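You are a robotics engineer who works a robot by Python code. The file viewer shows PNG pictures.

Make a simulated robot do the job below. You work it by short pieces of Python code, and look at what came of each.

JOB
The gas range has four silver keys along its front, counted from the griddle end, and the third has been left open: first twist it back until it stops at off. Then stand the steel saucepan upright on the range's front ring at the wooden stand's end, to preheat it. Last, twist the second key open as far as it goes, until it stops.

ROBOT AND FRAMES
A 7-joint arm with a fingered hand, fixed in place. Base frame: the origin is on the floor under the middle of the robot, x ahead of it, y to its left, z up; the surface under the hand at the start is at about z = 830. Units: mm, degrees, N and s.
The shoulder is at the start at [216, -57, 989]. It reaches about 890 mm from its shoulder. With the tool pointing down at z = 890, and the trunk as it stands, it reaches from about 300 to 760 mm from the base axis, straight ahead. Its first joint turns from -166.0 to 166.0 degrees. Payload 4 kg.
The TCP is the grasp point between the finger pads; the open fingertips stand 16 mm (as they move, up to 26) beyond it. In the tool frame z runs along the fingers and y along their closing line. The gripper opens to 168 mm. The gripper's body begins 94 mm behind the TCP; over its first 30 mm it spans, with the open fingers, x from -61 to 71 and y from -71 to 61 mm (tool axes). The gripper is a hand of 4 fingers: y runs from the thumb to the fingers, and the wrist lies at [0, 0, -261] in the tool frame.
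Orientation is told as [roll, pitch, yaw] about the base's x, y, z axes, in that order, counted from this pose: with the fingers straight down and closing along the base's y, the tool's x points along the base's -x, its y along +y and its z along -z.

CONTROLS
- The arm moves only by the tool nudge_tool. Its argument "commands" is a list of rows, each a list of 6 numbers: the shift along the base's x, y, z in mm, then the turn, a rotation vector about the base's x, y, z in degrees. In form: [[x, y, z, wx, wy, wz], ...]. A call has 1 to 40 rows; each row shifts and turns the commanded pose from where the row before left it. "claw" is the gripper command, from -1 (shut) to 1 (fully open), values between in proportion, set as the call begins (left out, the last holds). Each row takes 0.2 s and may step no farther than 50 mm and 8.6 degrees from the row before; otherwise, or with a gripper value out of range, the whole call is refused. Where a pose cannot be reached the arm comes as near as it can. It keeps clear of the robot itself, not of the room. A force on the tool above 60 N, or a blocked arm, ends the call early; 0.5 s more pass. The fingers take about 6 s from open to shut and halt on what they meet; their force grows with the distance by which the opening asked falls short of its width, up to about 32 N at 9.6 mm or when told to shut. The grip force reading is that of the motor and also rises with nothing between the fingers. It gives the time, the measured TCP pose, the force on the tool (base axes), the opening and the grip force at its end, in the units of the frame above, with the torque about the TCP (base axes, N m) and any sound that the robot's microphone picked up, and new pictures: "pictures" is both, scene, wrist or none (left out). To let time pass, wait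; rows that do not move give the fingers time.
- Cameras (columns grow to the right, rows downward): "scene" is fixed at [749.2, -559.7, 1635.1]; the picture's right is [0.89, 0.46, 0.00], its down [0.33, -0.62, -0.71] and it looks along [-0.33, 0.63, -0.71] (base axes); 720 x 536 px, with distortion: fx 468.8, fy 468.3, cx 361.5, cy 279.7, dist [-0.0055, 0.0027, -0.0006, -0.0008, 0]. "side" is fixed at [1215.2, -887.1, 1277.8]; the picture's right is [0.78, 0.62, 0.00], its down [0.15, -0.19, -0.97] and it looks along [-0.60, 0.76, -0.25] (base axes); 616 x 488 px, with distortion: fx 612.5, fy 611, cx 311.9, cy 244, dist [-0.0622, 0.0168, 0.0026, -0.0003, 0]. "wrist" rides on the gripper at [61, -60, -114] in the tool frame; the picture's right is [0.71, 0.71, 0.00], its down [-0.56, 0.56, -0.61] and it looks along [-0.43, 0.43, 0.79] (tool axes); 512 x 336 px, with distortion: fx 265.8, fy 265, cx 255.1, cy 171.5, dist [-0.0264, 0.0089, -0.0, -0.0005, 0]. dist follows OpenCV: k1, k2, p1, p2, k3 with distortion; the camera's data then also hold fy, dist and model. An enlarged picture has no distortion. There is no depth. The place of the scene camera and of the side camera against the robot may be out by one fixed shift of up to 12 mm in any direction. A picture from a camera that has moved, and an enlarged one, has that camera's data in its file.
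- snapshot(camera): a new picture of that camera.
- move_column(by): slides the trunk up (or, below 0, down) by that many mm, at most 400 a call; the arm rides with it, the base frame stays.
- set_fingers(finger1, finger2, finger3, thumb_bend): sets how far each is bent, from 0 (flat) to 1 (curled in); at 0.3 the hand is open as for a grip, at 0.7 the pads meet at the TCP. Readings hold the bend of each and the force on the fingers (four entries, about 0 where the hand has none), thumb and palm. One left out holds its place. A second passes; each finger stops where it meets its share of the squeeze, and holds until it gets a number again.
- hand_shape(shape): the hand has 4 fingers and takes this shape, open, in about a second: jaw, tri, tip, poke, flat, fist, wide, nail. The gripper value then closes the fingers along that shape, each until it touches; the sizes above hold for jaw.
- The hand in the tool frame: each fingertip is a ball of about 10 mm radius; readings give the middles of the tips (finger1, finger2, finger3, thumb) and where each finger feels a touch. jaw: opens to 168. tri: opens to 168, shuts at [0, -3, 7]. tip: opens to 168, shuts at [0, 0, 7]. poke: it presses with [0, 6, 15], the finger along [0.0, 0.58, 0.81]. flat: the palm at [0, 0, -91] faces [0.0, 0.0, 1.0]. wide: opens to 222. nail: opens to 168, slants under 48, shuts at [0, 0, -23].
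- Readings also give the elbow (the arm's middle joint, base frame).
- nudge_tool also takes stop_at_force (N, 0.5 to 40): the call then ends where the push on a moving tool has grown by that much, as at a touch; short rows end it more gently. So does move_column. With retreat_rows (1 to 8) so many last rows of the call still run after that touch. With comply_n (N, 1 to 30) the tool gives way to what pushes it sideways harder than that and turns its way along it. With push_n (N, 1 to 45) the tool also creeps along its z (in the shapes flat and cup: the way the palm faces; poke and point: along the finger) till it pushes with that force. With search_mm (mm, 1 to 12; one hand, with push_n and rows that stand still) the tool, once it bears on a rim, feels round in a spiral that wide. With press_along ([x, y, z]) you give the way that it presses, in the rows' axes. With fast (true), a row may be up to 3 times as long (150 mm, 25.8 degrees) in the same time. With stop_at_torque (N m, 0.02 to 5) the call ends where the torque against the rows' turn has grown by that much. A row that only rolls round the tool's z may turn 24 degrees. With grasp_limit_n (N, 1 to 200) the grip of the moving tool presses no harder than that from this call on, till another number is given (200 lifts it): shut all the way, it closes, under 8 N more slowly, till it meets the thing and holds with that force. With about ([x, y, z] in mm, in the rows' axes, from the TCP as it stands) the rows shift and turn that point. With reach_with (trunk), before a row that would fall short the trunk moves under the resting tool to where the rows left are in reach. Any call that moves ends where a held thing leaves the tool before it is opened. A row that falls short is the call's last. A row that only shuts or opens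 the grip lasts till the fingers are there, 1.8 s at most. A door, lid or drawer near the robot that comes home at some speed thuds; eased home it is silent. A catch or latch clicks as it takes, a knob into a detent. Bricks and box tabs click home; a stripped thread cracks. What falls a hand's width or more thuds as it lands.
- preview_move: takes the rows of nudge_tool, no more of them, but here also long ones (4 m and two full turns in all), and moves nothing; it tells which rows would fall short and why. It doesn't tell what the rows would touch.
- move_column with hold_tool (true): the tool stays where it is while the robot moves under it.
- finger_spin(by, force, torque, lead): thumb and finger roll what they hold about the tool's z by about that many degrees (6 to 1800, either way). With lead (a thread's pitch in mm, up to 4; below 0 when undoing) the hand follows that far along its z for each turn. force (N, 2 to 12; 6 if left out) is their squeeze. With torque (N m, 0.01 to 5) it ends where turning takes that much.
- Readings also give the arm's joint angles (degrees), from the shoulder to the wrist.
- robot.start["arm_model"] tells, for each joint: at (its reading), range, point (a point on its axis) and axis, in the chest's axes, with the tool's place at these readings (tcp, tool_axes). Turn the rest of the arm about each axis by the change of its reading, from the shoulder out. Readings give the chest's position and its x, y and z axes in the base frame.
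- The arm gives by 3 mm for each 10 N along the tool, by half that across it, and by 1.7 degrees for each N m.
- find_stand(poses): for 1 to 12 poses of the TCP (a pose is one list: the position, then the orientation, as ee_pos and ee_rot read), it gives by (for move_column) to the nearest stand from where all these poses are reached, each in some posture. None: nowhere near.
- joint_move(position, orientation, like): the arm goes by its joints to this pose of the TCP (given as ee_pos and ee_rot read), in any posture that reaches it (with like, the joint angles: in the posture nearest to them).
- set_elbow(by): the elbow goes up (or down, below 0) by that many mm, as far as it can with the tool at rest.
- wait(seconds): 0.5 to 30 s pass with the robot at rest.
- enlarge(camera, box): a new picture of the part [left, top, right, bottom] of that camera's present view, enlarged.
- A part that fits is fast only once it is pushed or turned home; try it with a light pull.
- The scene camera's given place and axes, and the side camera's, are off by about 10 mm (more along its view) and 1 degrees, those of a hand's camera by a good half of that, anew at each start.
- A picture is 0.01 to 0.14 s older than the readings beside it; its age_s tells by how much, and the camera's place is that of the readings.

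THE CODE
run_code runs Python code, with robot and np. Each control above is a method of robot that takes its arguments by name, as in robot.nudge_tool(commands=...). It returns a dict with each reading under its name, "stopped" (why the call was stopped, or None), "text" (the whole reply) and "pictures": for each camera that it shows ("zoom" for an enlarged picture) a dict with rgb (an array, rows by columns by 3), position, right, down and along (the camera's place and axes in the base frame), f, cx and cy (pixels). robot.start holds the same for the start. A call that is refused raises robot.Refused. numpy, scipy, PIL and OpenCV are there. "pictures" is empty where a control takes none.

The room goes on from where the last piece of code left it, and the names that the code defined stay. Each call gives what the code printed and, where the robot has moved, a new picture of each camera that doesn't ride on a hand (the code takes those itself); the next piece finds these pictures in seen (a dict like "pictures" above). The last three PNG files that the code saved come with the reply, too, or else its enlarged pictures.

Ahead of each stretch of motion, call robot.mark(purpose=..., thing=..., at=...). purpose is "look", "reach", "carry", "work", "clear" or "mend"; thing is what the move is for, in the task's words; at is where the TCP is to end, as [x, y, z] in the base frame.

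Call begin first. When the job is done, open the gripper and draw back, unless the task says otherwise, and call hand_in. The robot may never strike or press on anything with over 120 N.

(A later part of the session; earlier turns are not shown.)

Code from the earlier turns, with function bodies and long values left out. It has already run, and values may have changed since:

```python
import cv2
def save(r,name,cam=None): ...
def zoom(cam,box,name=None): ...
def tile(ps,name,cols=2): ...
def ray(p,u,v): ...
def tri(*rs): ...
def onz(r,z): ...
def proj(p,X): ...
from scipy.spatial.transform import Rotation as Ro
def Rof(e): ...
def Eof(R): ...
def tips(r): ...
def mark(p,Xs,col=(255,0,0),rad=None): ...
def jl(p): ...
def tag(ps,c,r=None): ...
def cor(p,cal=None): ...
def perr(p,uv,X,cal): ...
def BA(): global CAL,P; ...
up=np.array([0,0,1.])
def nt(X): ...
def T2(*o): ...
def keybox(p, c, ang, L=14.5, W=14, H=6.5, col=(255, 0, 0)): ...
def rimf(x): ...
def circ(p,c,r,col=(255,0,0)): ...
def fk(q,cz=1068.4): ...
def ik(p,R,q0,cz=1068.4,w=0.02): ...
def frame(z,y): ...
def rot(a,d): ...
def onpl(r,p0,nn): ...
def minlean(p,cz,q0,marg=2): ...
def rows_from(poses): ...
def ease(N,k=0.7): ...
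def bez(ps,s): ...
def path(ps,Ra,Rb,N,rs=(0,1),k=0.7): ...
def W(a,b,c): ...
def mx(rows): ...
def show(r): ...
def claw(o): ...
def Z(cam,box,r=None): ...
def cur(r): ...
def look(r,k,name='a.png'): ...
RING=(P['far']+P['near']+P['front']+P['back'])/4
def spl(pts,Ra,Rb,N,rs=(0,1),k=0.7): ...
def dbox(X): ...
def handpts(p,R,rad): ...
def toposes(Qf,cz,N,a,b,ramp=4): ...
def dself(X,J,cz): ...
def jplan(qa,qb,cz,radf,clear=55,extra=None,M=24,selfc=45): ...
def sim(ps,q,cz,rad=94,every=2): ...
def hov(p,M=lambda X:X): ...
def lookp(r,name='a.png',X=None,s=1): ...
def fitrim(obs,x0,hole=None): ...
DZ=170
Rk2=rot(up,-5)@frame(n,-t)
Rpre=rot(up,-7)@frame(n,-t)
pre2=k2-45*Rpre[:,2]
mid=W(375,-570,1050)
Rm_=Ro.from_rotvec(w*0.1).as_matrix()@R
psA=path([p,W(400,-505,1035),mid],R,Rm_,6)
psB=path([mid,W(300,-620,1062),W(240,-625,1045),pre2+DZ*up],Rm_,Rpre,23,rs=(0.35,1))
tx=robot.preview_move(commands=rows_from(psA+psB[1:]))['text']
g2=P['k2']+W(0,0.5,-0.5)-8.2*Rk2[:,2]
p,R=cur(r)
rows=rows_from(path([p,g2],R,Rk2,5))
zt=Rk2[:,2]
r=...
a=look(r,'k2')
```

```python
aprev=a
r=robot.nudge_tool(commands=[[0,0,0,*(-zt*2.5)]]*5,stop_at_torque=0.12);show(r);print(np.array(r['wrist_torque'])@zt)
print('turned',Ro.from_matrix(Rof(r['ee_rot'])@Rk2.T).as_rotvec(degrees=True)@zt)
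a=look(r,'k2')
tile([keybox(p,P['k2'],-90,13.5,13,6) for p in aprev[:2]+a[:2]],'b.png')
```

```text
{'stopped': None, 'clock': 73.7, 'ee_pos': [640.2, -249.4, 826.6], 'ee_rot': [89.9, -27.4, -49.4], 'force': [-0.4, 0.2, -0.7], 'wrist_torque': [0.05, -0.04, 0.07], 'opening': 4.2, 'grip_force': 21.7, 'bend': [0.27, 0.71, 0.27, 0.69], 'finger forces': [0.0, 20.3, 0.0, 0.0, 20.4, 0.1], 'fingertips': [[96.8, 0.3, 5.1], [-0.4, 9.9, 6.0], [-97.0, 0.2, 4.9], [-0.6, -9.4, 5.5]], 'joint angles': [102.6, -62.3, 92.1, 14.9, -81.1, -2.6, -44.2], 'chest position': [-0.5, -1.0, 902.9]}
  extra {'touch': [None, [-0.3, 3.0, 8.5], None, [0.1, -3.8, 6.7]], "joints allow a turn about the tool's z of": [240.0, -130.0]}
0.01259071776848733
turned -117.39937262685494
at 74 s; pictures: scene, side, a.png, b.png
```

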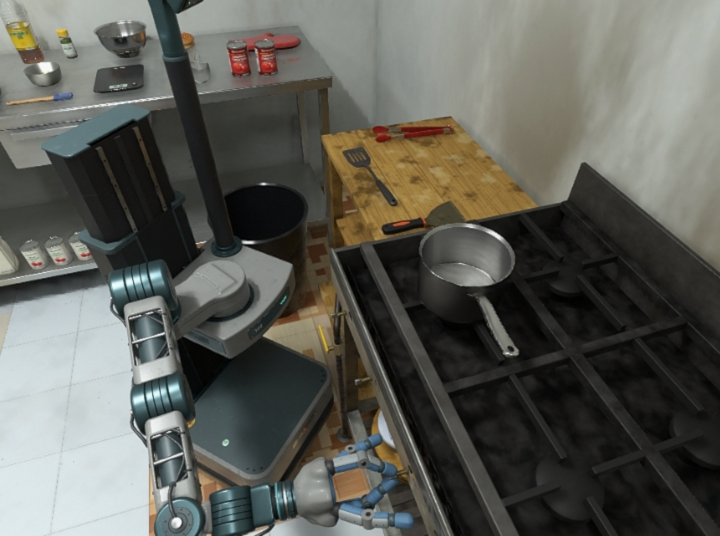

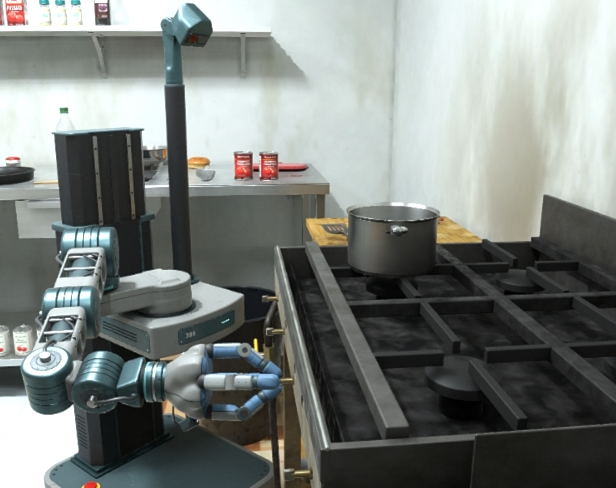

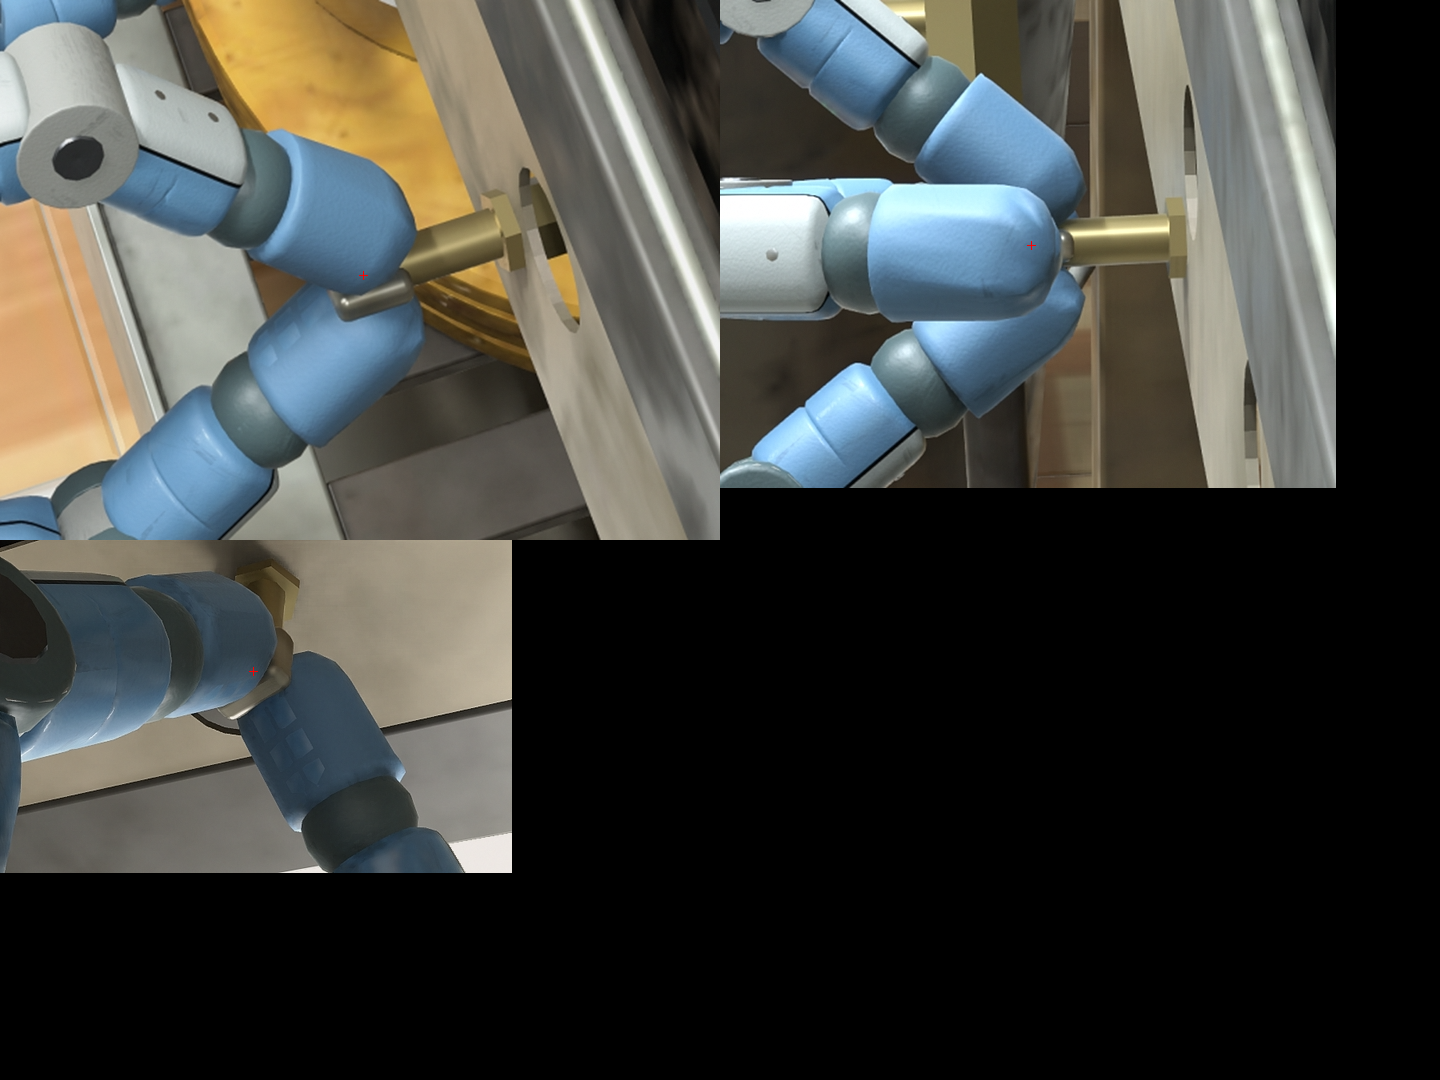

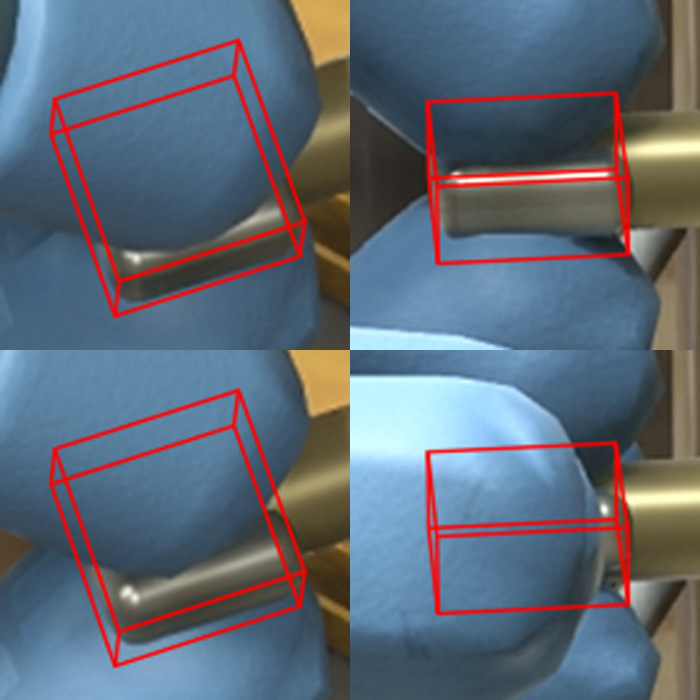

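```python
r=robot.nudge_tool(commands=[[0,0,0,*(-zt*4)]]*22,stop_at_torque=0.08);show(r);print(np.array(r['wrist_torque'])@zt)
print('turned',(-Ro.from_matrix(Rof(r['ee_rot'])@Rk2.T).as_rotvec(degrees=True)@zt)%360)
a=look(r,'k2')
```

```text
{'stopped': 'stopped in row 11: the torque grew by the amount asked; the commanded pose is now the measured one', 'clock': 76.2, 'ee_pos': [640.1, -249.2, 826.2], 'ee_rot': [89.7, -63.7, -49.6], 'force': [-0.2, 0.7, 0.1], 'wrist_torque': [0.12, 0.09, 0.02], 'opening': 4.2, 'grip_force': 22.4, 'bend': [0.27, 0.71, 0.27, 0.69], 'finger forces': [0.0, 23.3, 0.0, 0.0, 23.3, 0.0], 'fingertips': [[96.8, 0.3, 5.1], [-0.4, 9.9, 6.0], [-97.0, 0.2, 4.9], [0.3, -9.4, 6.3]], 'joint angles': [103.2, -63.0, 91.7, 16.5, -80.8, -2.9, -81.6], 'chest position': [0.5, -0.1, 905.8]}
  extra {'touch': [None, [0.8, 3.7, 7.1], None, [-1.5, -4.2, 5.7]], "joints allow a turn about the tool's z of": [270.0, -90.0], 'stopped in row 11': 'the torque grew by the amount asked; the commanded pose is now the measured one'}
0.14977621804606592
turned 153.70028445264862
at 76 s; pictures: scene, side, a.png
```

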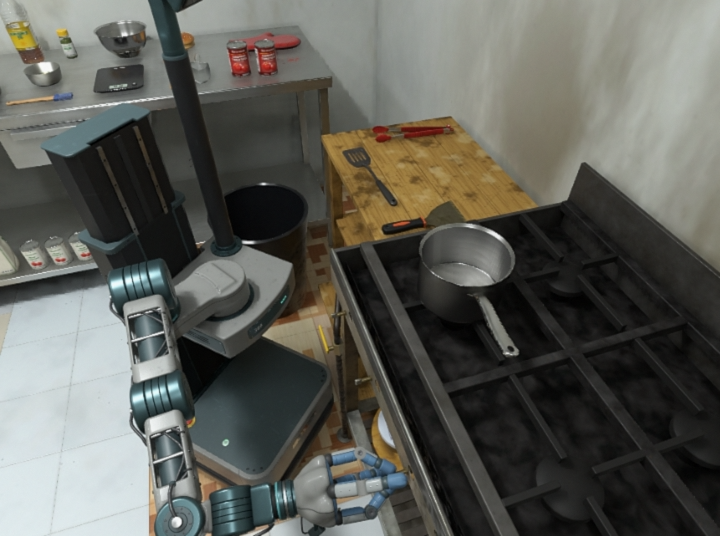

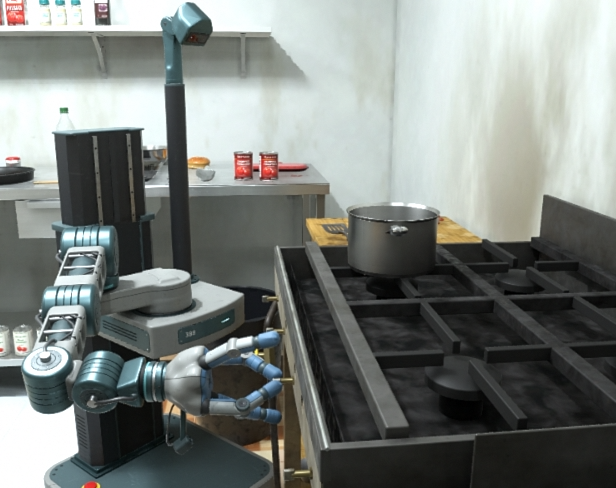

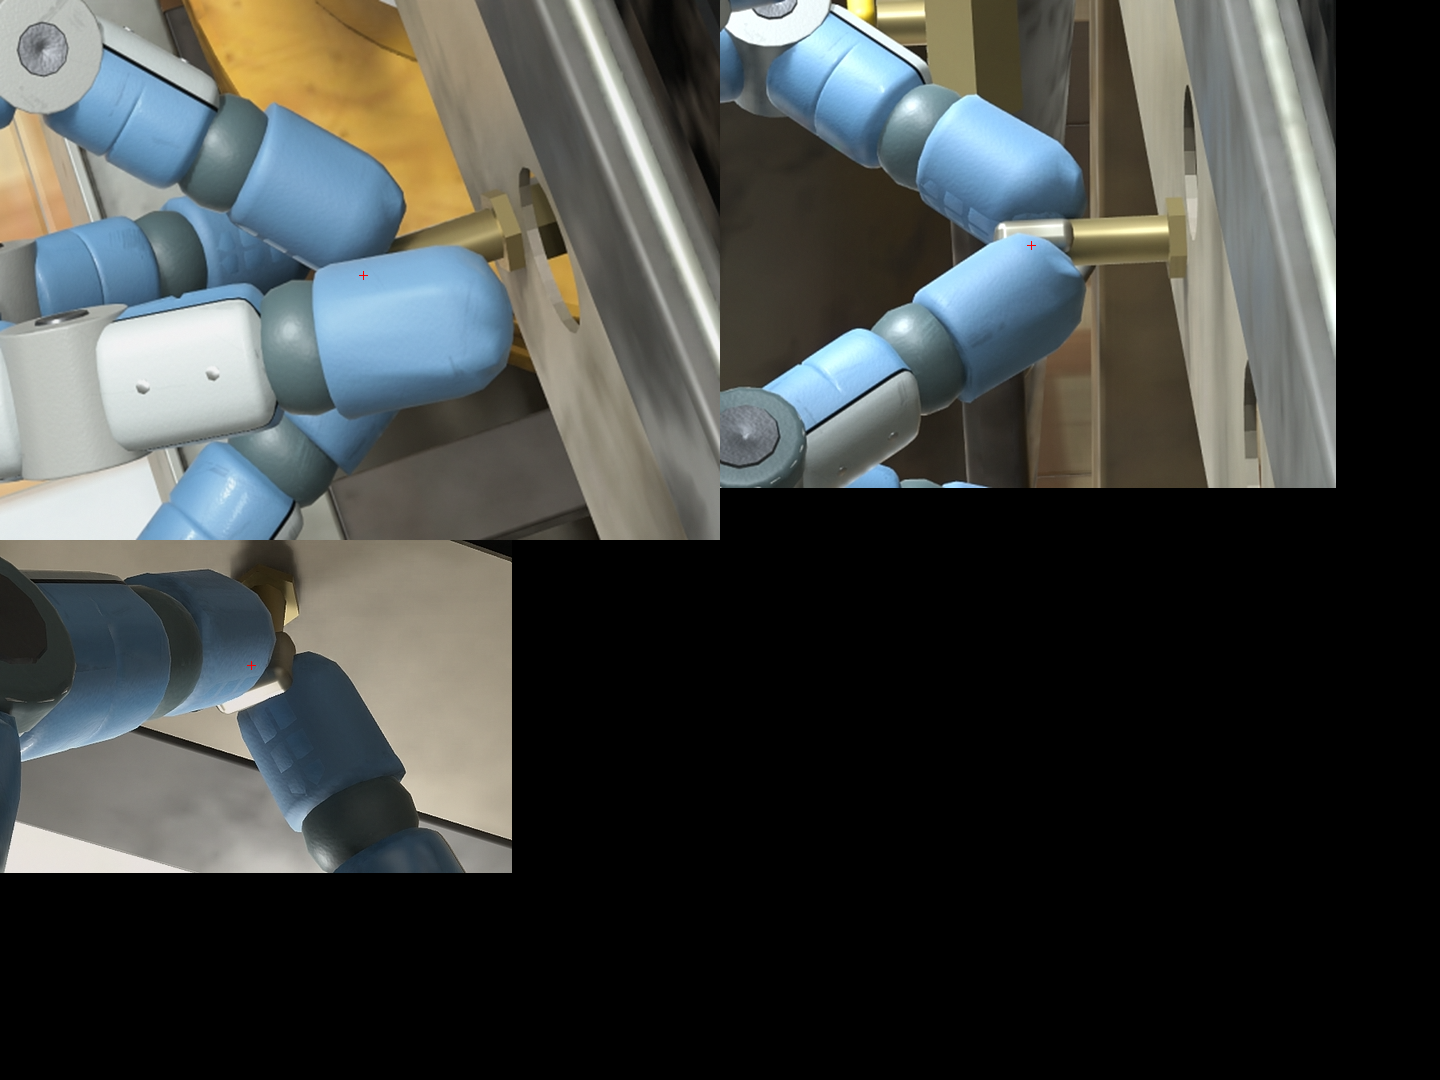

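```python
aprev=a
r=robot.nudge_tool(commands=[[0,0,0,*(-zt*2)]]*2,stop_at_torque=0.12);show(r);print(np.array(r['wrist_torque'])@zt)
print('turned',(-Ro.from_matrix(Rof(r['ee_rot'])@Rk2.T).as_rotvec(degrees=True)@zt)%360)
a=look(r,'k2')
def crop(p,b,f=3.5): return {'rgb':cv2.resize(p['rgb'][b[1]:b[3],b[0]:b[2]],None,fx=f,fy=f,interpolation=cv2.INTER_CUBIC)}
tile([crop(aprev[1],[250,190,380,300]),crop(a[1],[250,190,380,300]),crop(aprev[2],[190,80,320,190]),crop(a[2],[190,80,320,190])],'b.png')
```

```text
{'stopped': None, 'clock': 76.8, 'ee_pos': [640.1, -249.2, 826.1], 'ee_rot': [89.5, -67.2, -49.3], 'force': [-0.1, 1.3, 0.0], 'wrist_torque': [0.15, 0.12, 0.05], 'opening': 4.2, 'grip_force': 22.3, 'bend': [0.27, 0.7, 0.27, 0.69], 'finger forces': [0.1, 25.7, 0.0, 0.1, 25.8, 0.0], 'fingertips': [[96.8, 0.3, 5.1], [-0.4, 9.9, 6.0], [-97.0, 0.2, 4.9], [0.3, -9.4, 6.3]], 'joint angles': [103.1, -62.9, 92.2, 15.3, -80.8, -2.7, -84.5], 'chest position': [0.5, -0.2, 905.8]}
  extra {'touch': [None, [1.8, 3.6, 6.7], None, [-1.7, -5.1, 5.9]], "joints allow a turn about the tool's z of": [280.0, -90.0]}
0.19204117963023146
turned 157.20067704030157
at 77 s; pictures: scene, side, a.png, b.png
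```

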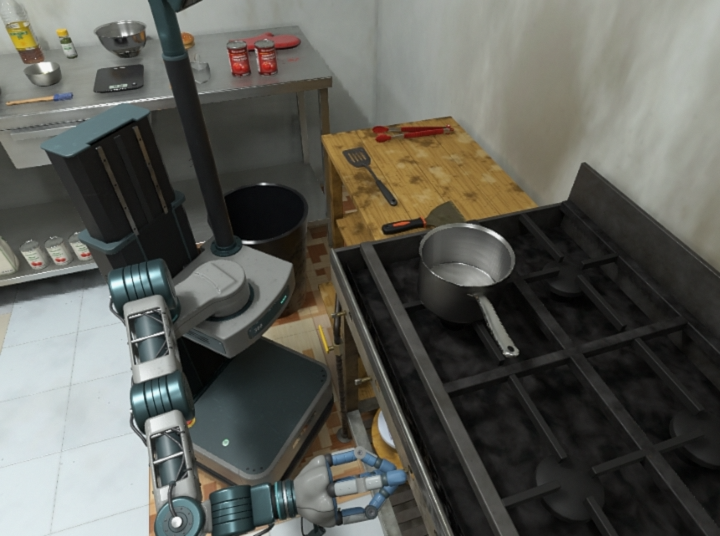

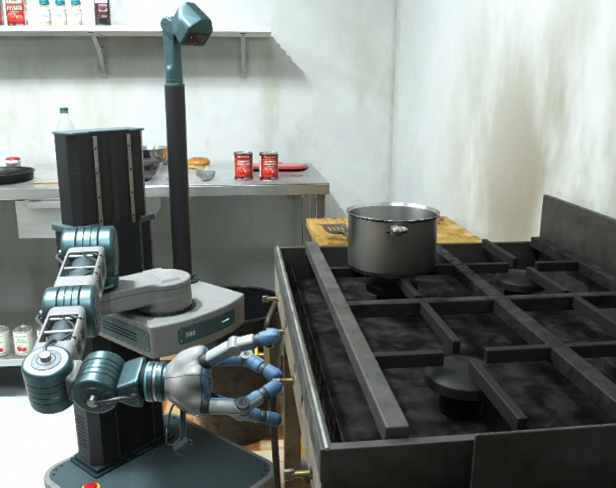

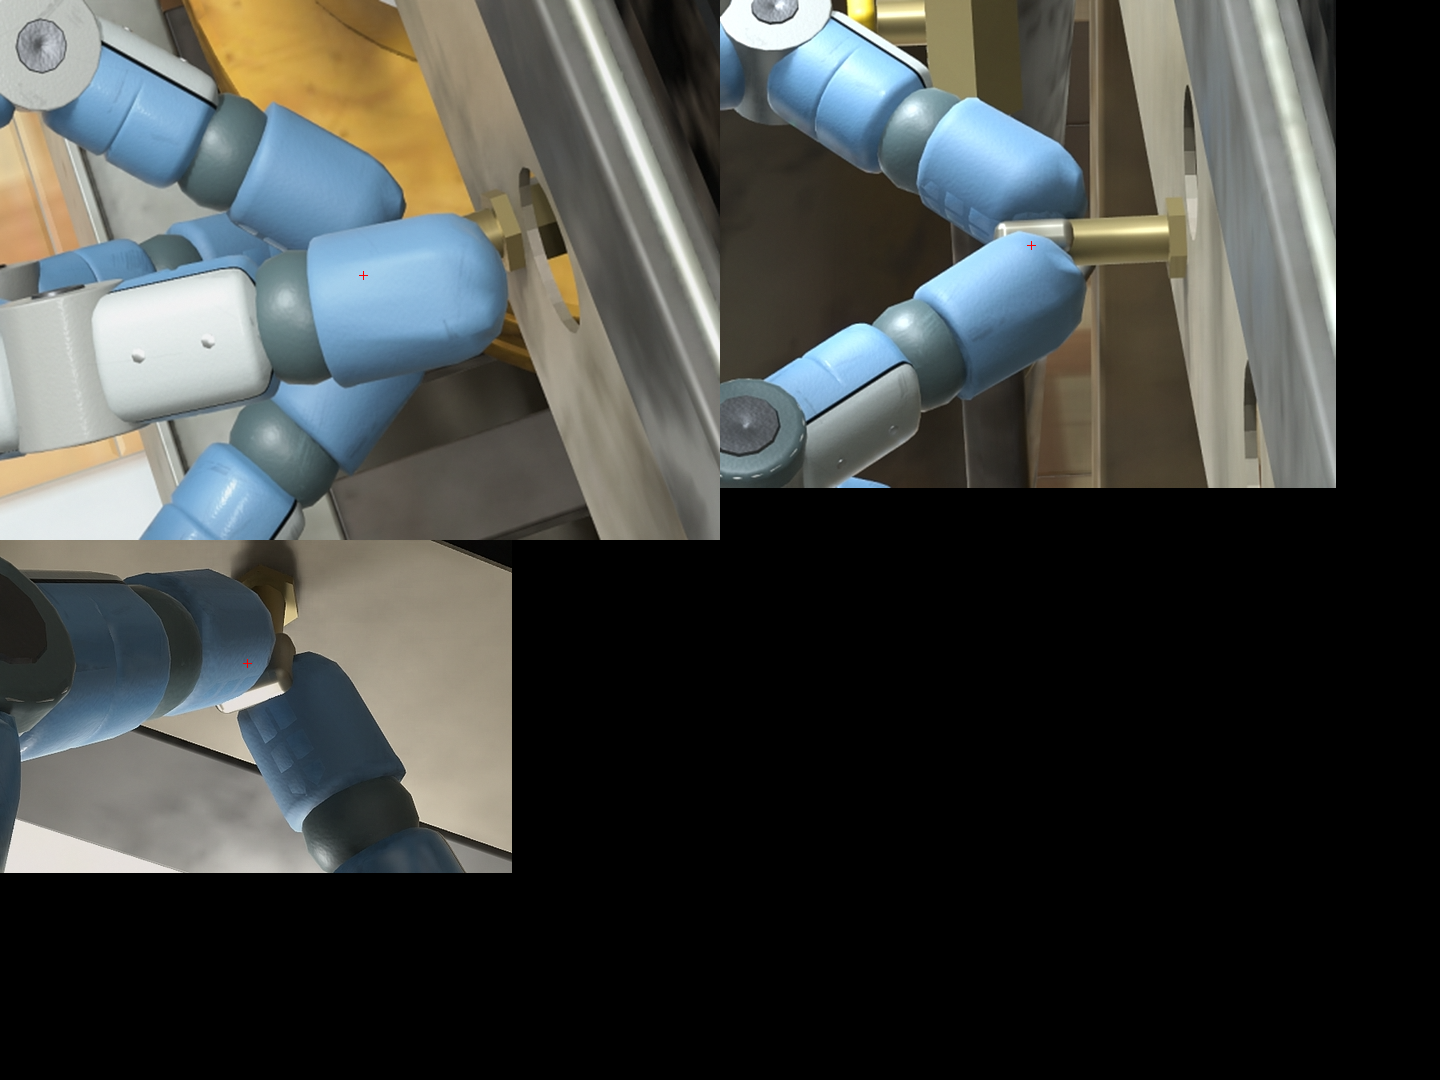

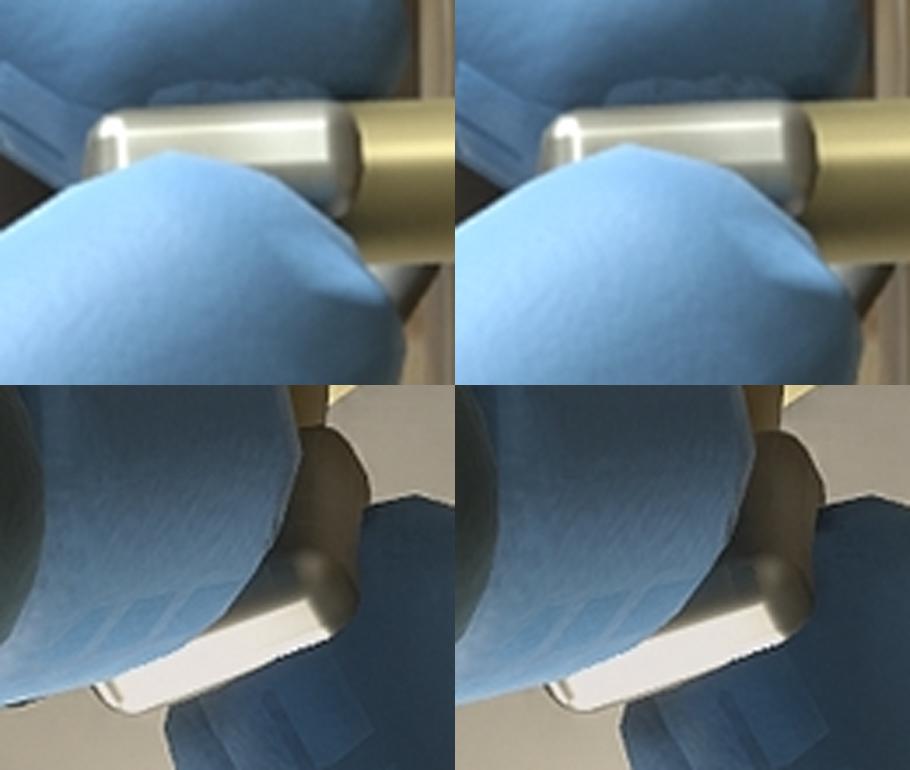

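```python
aheld=a
p,R=cur(r);pe=p+W(-115,30,0)
ps=path([p,p-60*zt,pe],R,rot(up,-9)@R,12,rs=(0,1));rows=rows_from(ps)
tx=robot.preview_move(commands=rows)['text'];print(tx)
if tx.startswith('every'):
    robot.mark(purpose='clear',thing='second key',at=[float(x) for x in pe])
    r=robot.nudge_tool(commands=[[0]*6],claw=claw(24));show(r)
    r=robot.nudge_tool(commands=rows,claw=1,grasp_limit_n=200);show(r)
    a=look(r,'k2')
    f=[Z('side',[c[0]-32,c[1]-25,c[0]+32,c[1]+25]) for c in [(297,463),(283,381),(274,331),(270,299)]];tile(f,'a.png')
    tile([keybox(p,P['k2'],-135,13.5,13,6) for p in a[:2]]+[crop(aheld[1],[250,190,380,300]),crop(a[1],[250,190,380,300])],'b.png')
    fz=[Z('scene',[400,200,560,380]),Z('side',[330,190,470,310])]
    tile([circ(p,RING+110.5*up,89.7) for p in fz],'c.png')
```

```text
every row is in reach
fingertips at the last pose, as now bent (base frame): [[522.0, -276.0, 736.0], [538.0, -300.0, 830.0], [561.0, -339.0, 916.0], [547.0, -315.0, 822.0]]
{'stopped': None, 'clock': 78.1, 'ee_pos': [640.1, -249.0, 825.6], 'ee_rot': [89.4, -67.6, -49.3], 'force': [-0.5, 0.2, -1.0], 'wrist_torque': [0.02, 0.01, -0.02], 'opening': 27.6, 'grip_force': 0.1, 'bend': [0.07, 0.64, 0.06, 0.63], 'finger forces': [0.1, 0.0, 0.0, 0.0, 0.0, 0.1], 'fingertips': [[121.7, 0.3, -9.6], [0.5, 21.8, 5.8], [-122.9, 0.0, -11.6], [0.4, -22.6, 6.3]], 'joint angles': [103.2, -63.0, 92.3, 15.2, -80.8, -2.7, -84.8], 'chest position': [0.5, -0.2, 905.8]}
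  extra {'mean force': [-0.17, 0.1, -0.2], "joints allow a turn about the tool's z of": [280.0, -90.0]}
{'stopped': "stopped in row 12: the arm was blocked (upper arm on the robot's body); the commanded pose is now the measured one", 'clock': 81.8, 'ee_pos': [543.9, -303.0, 823.3], 'ee_rot': [89.5, -67.3, -57.3], 'force': [-0.6, -0.1, -0.1], 'wrist_torque': [0.01, 0.03, 0.03], 'opening': 167.7, 'grip_force': 0.1, 'bend': [0.05, 0.3, 0.04, 0.29], 'finger forces': [0.0, 0.0, 0.0, 0.1, 0.0, 0.1], 'fingertips': [[123.7, -0.3, -12.9], [-0.1, 94.3, 7.2], [-123.7, 0.3, -13.1], [-0.3, -93.5, 6.0]], 'joint angles': [127.1, -77.6, 78.9, 43.9, -83.0, -4.4, -100.1], 'chest position': [3.7, -1.8, 900.4]}
  extra {"joints allow a turn about the tool's z of": [280.0, -90.0], 'the upper arm leant on something, up to 66 N': '', 'hardest press of base, trunk or arm so far': '66 N', 'stops so far': 1, 'stopped in row 12': "the arm was blocked (upper arm on the robot's body); the commanded pose is now the measured one"}
at 82 s; hardest press of base, trunk or arm so far: 66 N; pictures: scene, side, a.png, b.png, c.png
```

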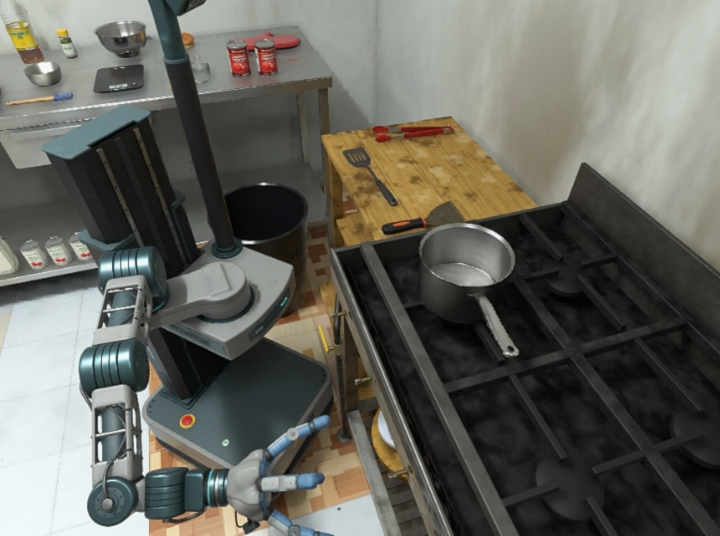

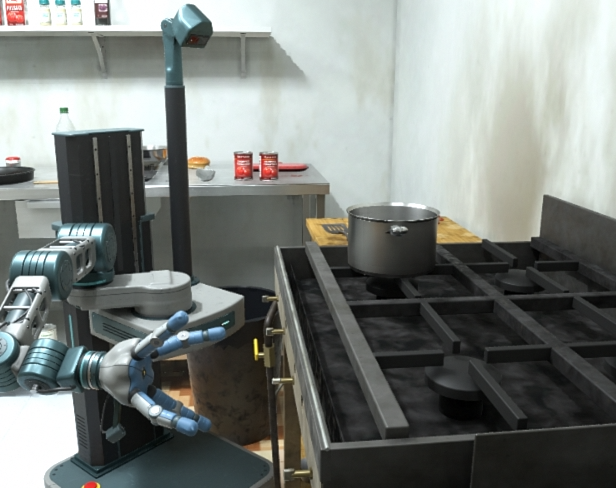

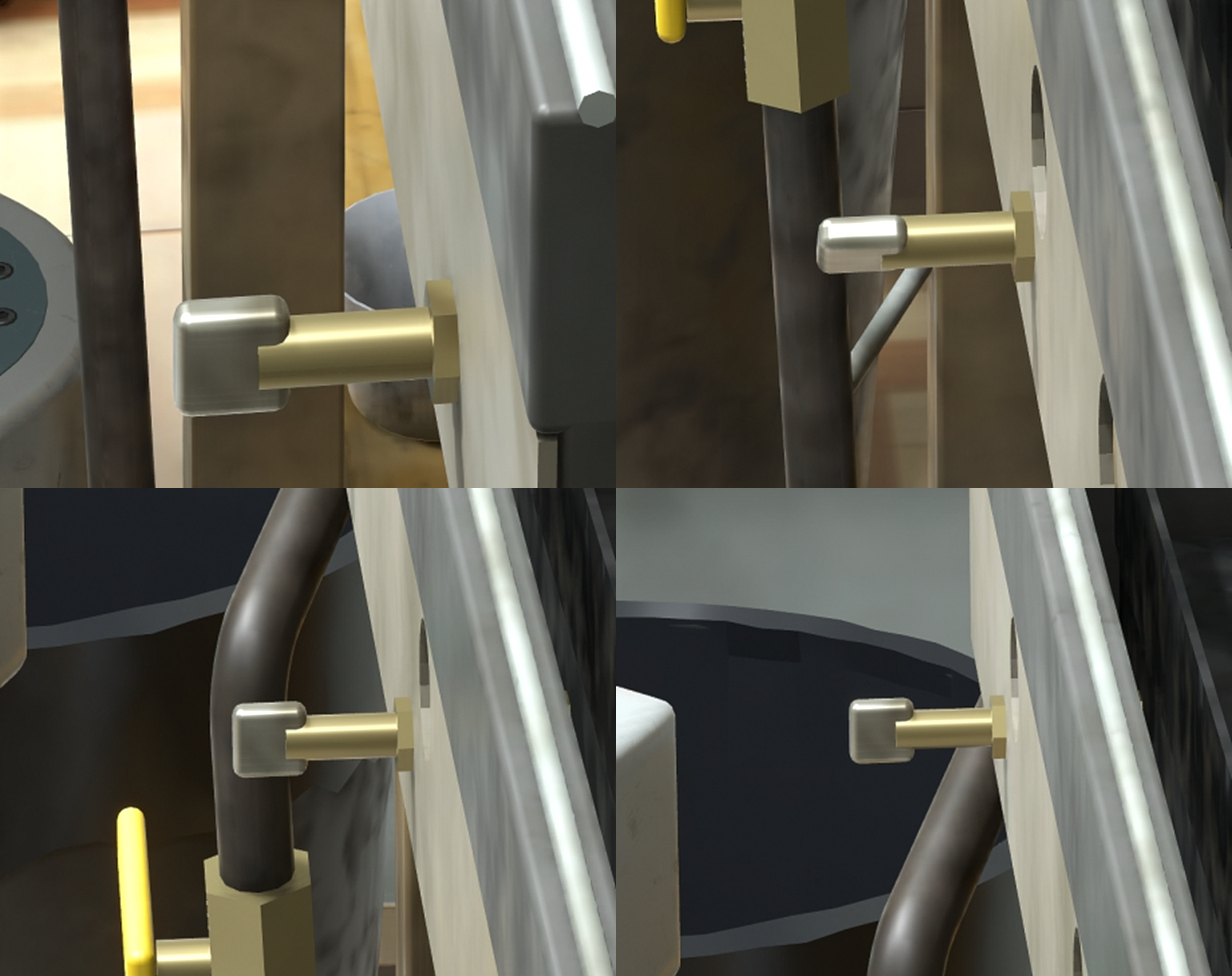

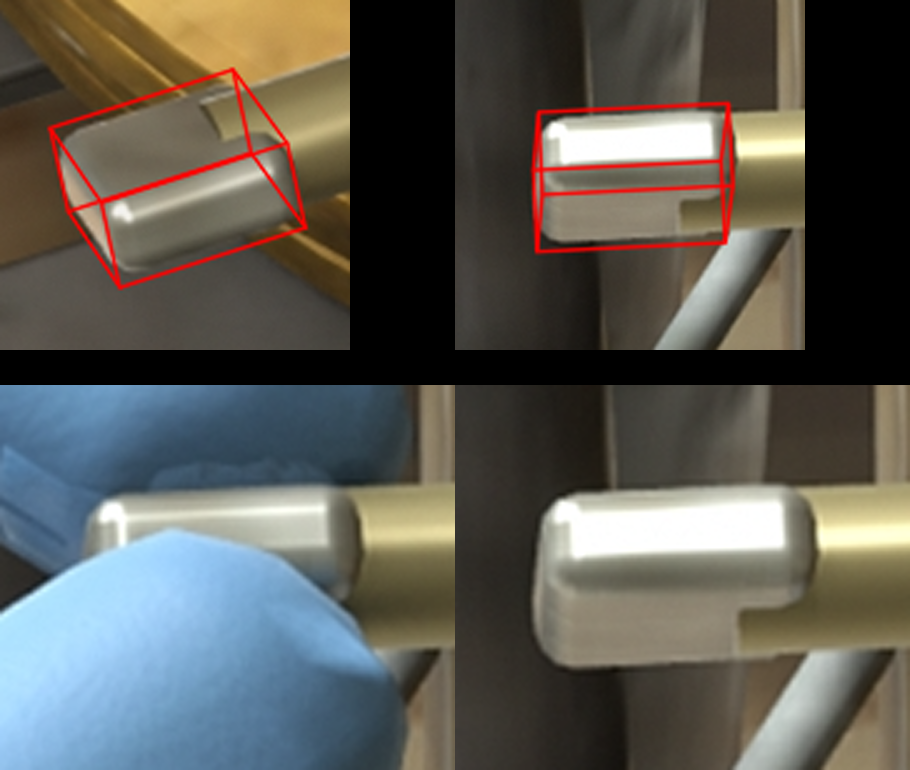

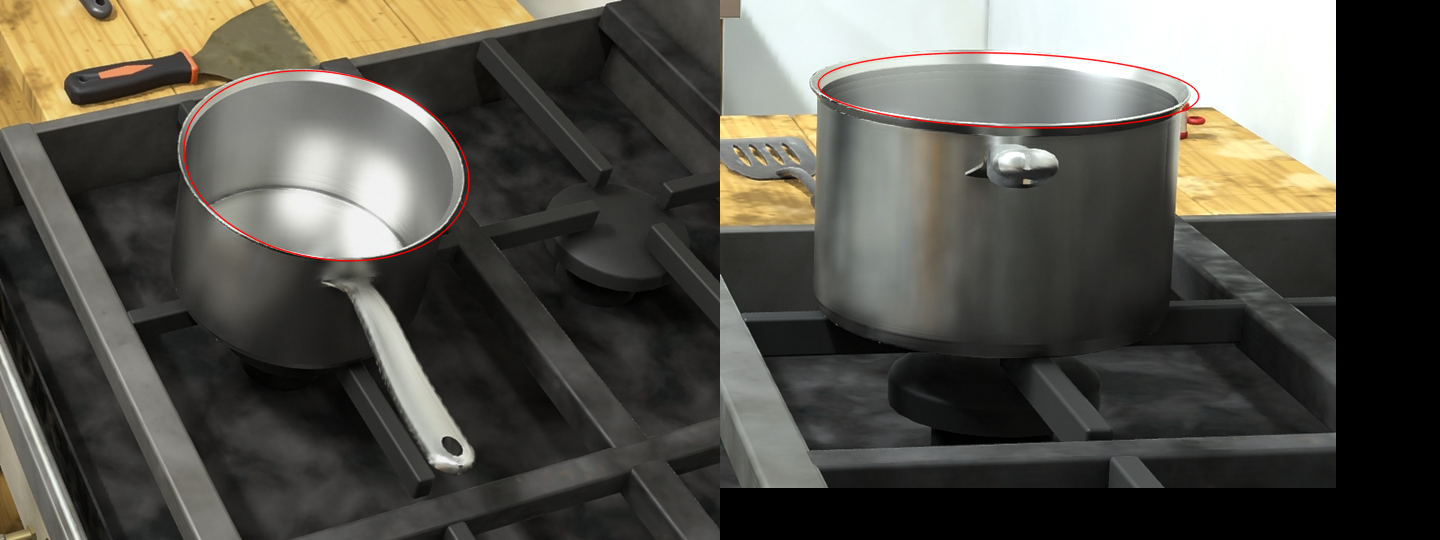

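```python
print(r['text'])
tile([Z('scene',[60,210,220,340]),Z('side',[20,195,160,320])],'a.png')
p,R=cur(r);q=np.array(r['joint angles']);cz=r['chest position'][2]
for d,yw in((W(20,0,0),0),(W(15,-10,0),-3),(W(10,-20,0),-4),(W(20,-10,0),-2)):
    qq,e=ik(p+d,rot(up,yw)@R,q,cz);print(nt(d),yw,qq,round(e,2),fk(qq,cz)[2][1],robot.preview_move(commands=[[*(d/3),0,0,yw/3]]*3)['text'].split('\n')[0])
print(fk(q,cz)[2][1])
```

```text
clock: 81.8
ee_pos: [543.9, -303.0, 823.3]
ee_rot: [89.5, -67.3, -57.3]
force: [-0.6, -0.1, -0.1]
wrist_torque: [0.01, 0.03, 0.03]
opening: 167.7
grip_force: 0.1
shape: tip
bend: [0.05, 0.3, 0.04, 0.29]
finger forces: [0.0, 0.0, 0.0, 0.1, 0.0, 0.1]
fingertips: [[123.7, -0.3, -12.9], [-0.1, 94.3, 7.2], [-123.7, 0.3, -13.1], [-0.3, -93.5, 6.0]]
joint angles: [127.1, -77.6, 78.9, 43.9, -83.0, -4.4, -100.1]
elbow: [134.6, -331.1, 914.4]
joints allow a turn about the tool's z of: [280.0, -90.0]
the upper arm leant on something, up to 66 N
trunk travel left (down, up): [-385.0, 205.0]
chest position: [3.7, -1.8, 900.4]
chest axes: [[1.0, 0.0001, -0.0036], [-0.0001, 1.0, 0.0027], [0.0036, -0.0027, 1.0]]
hardest press of base, trunk or arm so far: 66 N
stops so far: 1
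stopped in row 12: the arm was blocked (upper arm on the robot's body); the commanded pose is now the measured one
[20.  0.  0.] 0 [125.9 -78.7  78.9  44.1 -81.   -5.6 -99.9] 0.0 [ -37.2 -133.   820.7] every row is in reach
[ 15. -10.   0.] -3 [ 127.6  -80.5   78.2   45.2  -78.5   -7.3 -100. ] 0.0 [ -41.3 -129.9  820.7] every row is in reach
[ 10. -20.   0.] -4 [126.3 -78.7  78.5  44.4 -78.   -7.5 -99.4] 0.0 [ -38.2 -132.2  820.7] every row is in reach
[ 20. -10.   0.] -2 [126.1 -79.2  78.6  44.4 -79.   -6.9 -99.6] 0.0 [ -37.6 -132.7  820.7] every row is in reach
[ -40.1 -130.9  820.7]
at 82 s; hardest press of base, trunk or arm so far: 66 N; pictures: scene, side, a.png
```

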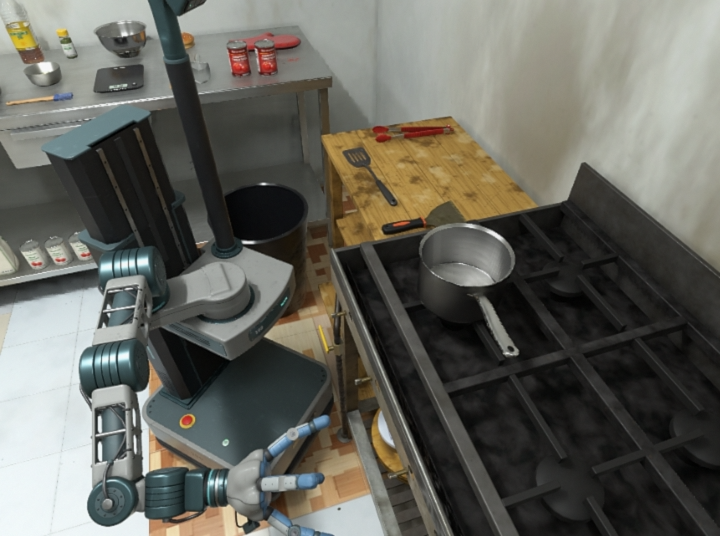

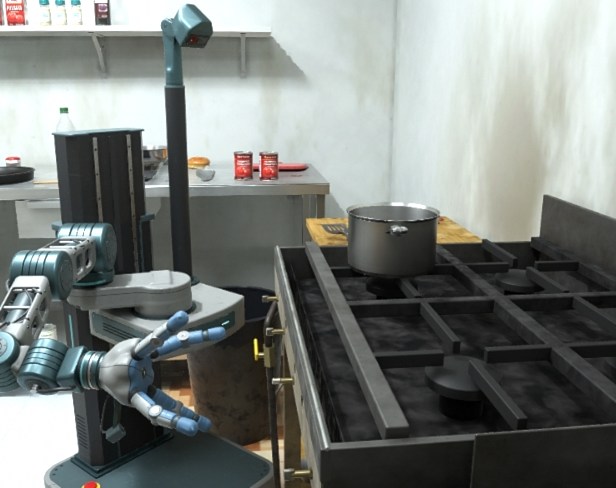

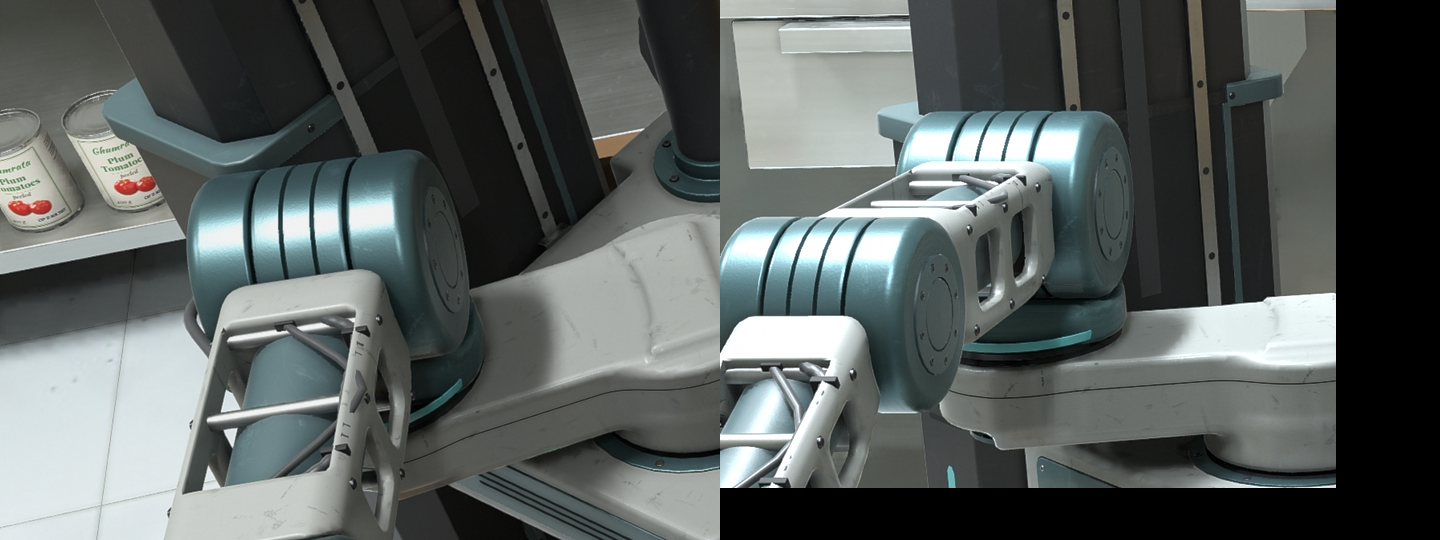

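```python
for d,yw in((W(20,-30,0),0),(W(25,-40,0),0),(W(25,-20,0),2),(W(20,-45,0),-1),(W(25,-35,0),1.5),(W(30,-10,0),3)):
    qq=q.copy()
    for s_ in (.25,.5,.75,1): qq,e=ik(p+d*s_,rot(up,yw*s_)@R,qq,cz)
    print(nt(d),yw,qq,round(e,2),fk(qq,cz)[2][1],robot.preview_move(commands=[[*(d/4),0,0,yw/4]]*4)['text'].split('\n')[0])
print(ik(p,R,q,cz))
```

```text
[ 20. -30.   0.] 0 [116.8 -68.9  80.9  39.6 -81.4  -4.8 -97.4] 0.0 [ -14.7 -146.7  820.7] every row is in reach
[ 25. -40.   0.] 0 [113.6 -65.9  81.5  38.2 -81.1  -4.8 -96.6] 0.0 [  -6.3 -150.6  820.7] every row is in reach
[ 25. -20.   0.] 2 [116.5 -68.9  81.1  39.4 -82.8  -4.  -97.6] 0.0 [ -13.9 -147.1  820.7] every row is in reach
[ 20. -45.   0.] -1 [113.7 -65.6  81.5  38.2 -80.6  -5.1 -96.5] 0.0 [  -6.7 -150.4  820.7] every row is in reach
[ 25. -35.   0.] 1.5 [112.5 -64.5  81.9  37.6 -82.7  -3.9 -96.6] 0.0 [  -3.4 -151.8  820.7] every row is in reach
[ 30. -10.   0.] 3 [117.9 -70.9  80.8  40.2 -83.2  -3.9 -98.1] 0.0 [ -17.5 -145.2  820.7] every row is in reach
(array([126. , -76.4,  79.4,  43.4, -83. ,  -4.2, -99.8]), np.float64(0.0005540174819359034))
at 82 s; hardest press of base, trunk or arm so far: 66 N; pictures: scene, side
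```

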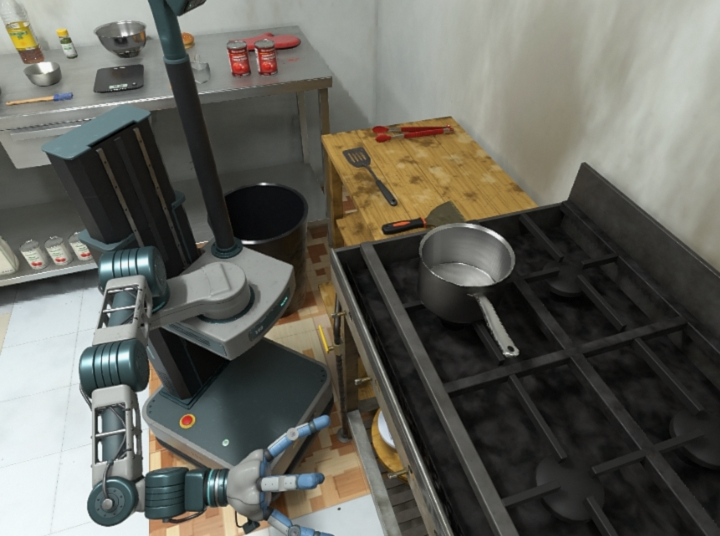

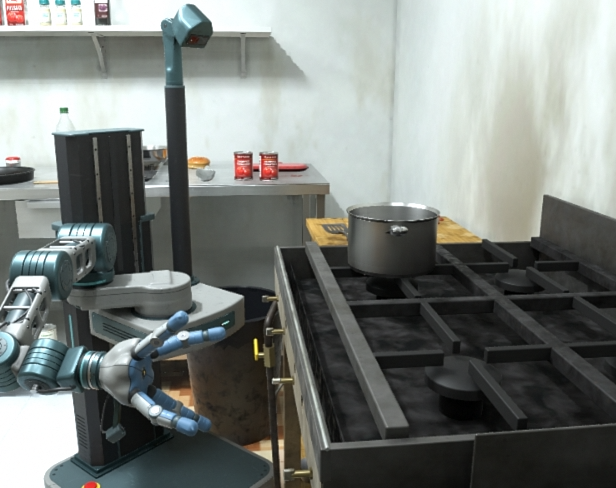

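```python
d=W(18,-42,0)
robot.mark(purpose='mend',thing='upper arm off the column',at=[float(x) for x in p+d])
r=robot.nudge_tool(commands=[[*(d*k_),0,0,0] for k_ in(.25,.3,.3,.15)]);print(r['text'])
f=[Z('side',[c[0]-32,c[1]-25,c[0]+32,c[1]+25]) for c in [(297,463),(283,381),(274,331),(270,299)]];tile(f,'a.png')
tile([Z('scene',[60,210,220,340]),Z('side',[20,195,160,320])],'b.png')
print([nt(x) for x in tips(r)])
```

```text
clock: 83.1
ee_pos: [583.6, -321.9, 826.3]
ee_rot: [89.7, -67.5, -57.8]
force: [-0.2, 0.4, -0.1]
wrist_torque: [-0.02, 0.03, 0.0]
opening: 167.7
grip_force: 0.2
shape: tip
bend: [0.05, 0.3, 0.04, 0.29]
finger forces: [0.0, 0.1, 0.1, 0.0, 0.0, 0.1]
fingertips: [[123.7, -0.3, -12.9], [-0.1, 94.3, 7.2], [-123.7, 0.3, -13.1], [-0.3, -93.5, 6.0]]
joint angles: [114.3, -65.6, 81.1, 38.6, -81.8, -4.5, -96.9]
elbow: [166.7, -351.6, 904.9]
joints allow a turn about the tool's z of: [280.0, -90.0]
the upper arm leant on something, up to 50 N
trunk travel left (down, up): [-385.0, 205.0]
chest position: [-1.0, 0.8, 901.1]
chest axes: [[1.0, 0.0, 0.0002], [0.0, 1.0, 0.0001], [-0.0002, -0.0001, 1.0]]
hardest press of base, trunk or arm so far: 66 N
stops so far: 1
[array([ 182.9, -591.5,  711.9]), array([ 211.8, -557.1,  862.5]), array([ 161.9, -683.2,  940.7]), array([ 171.3, -725.9,  790.8])]
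at 83 s; hardest press of base, trunk or arm so far: 66 N; pictures: scene, side, a.png, b.png
```

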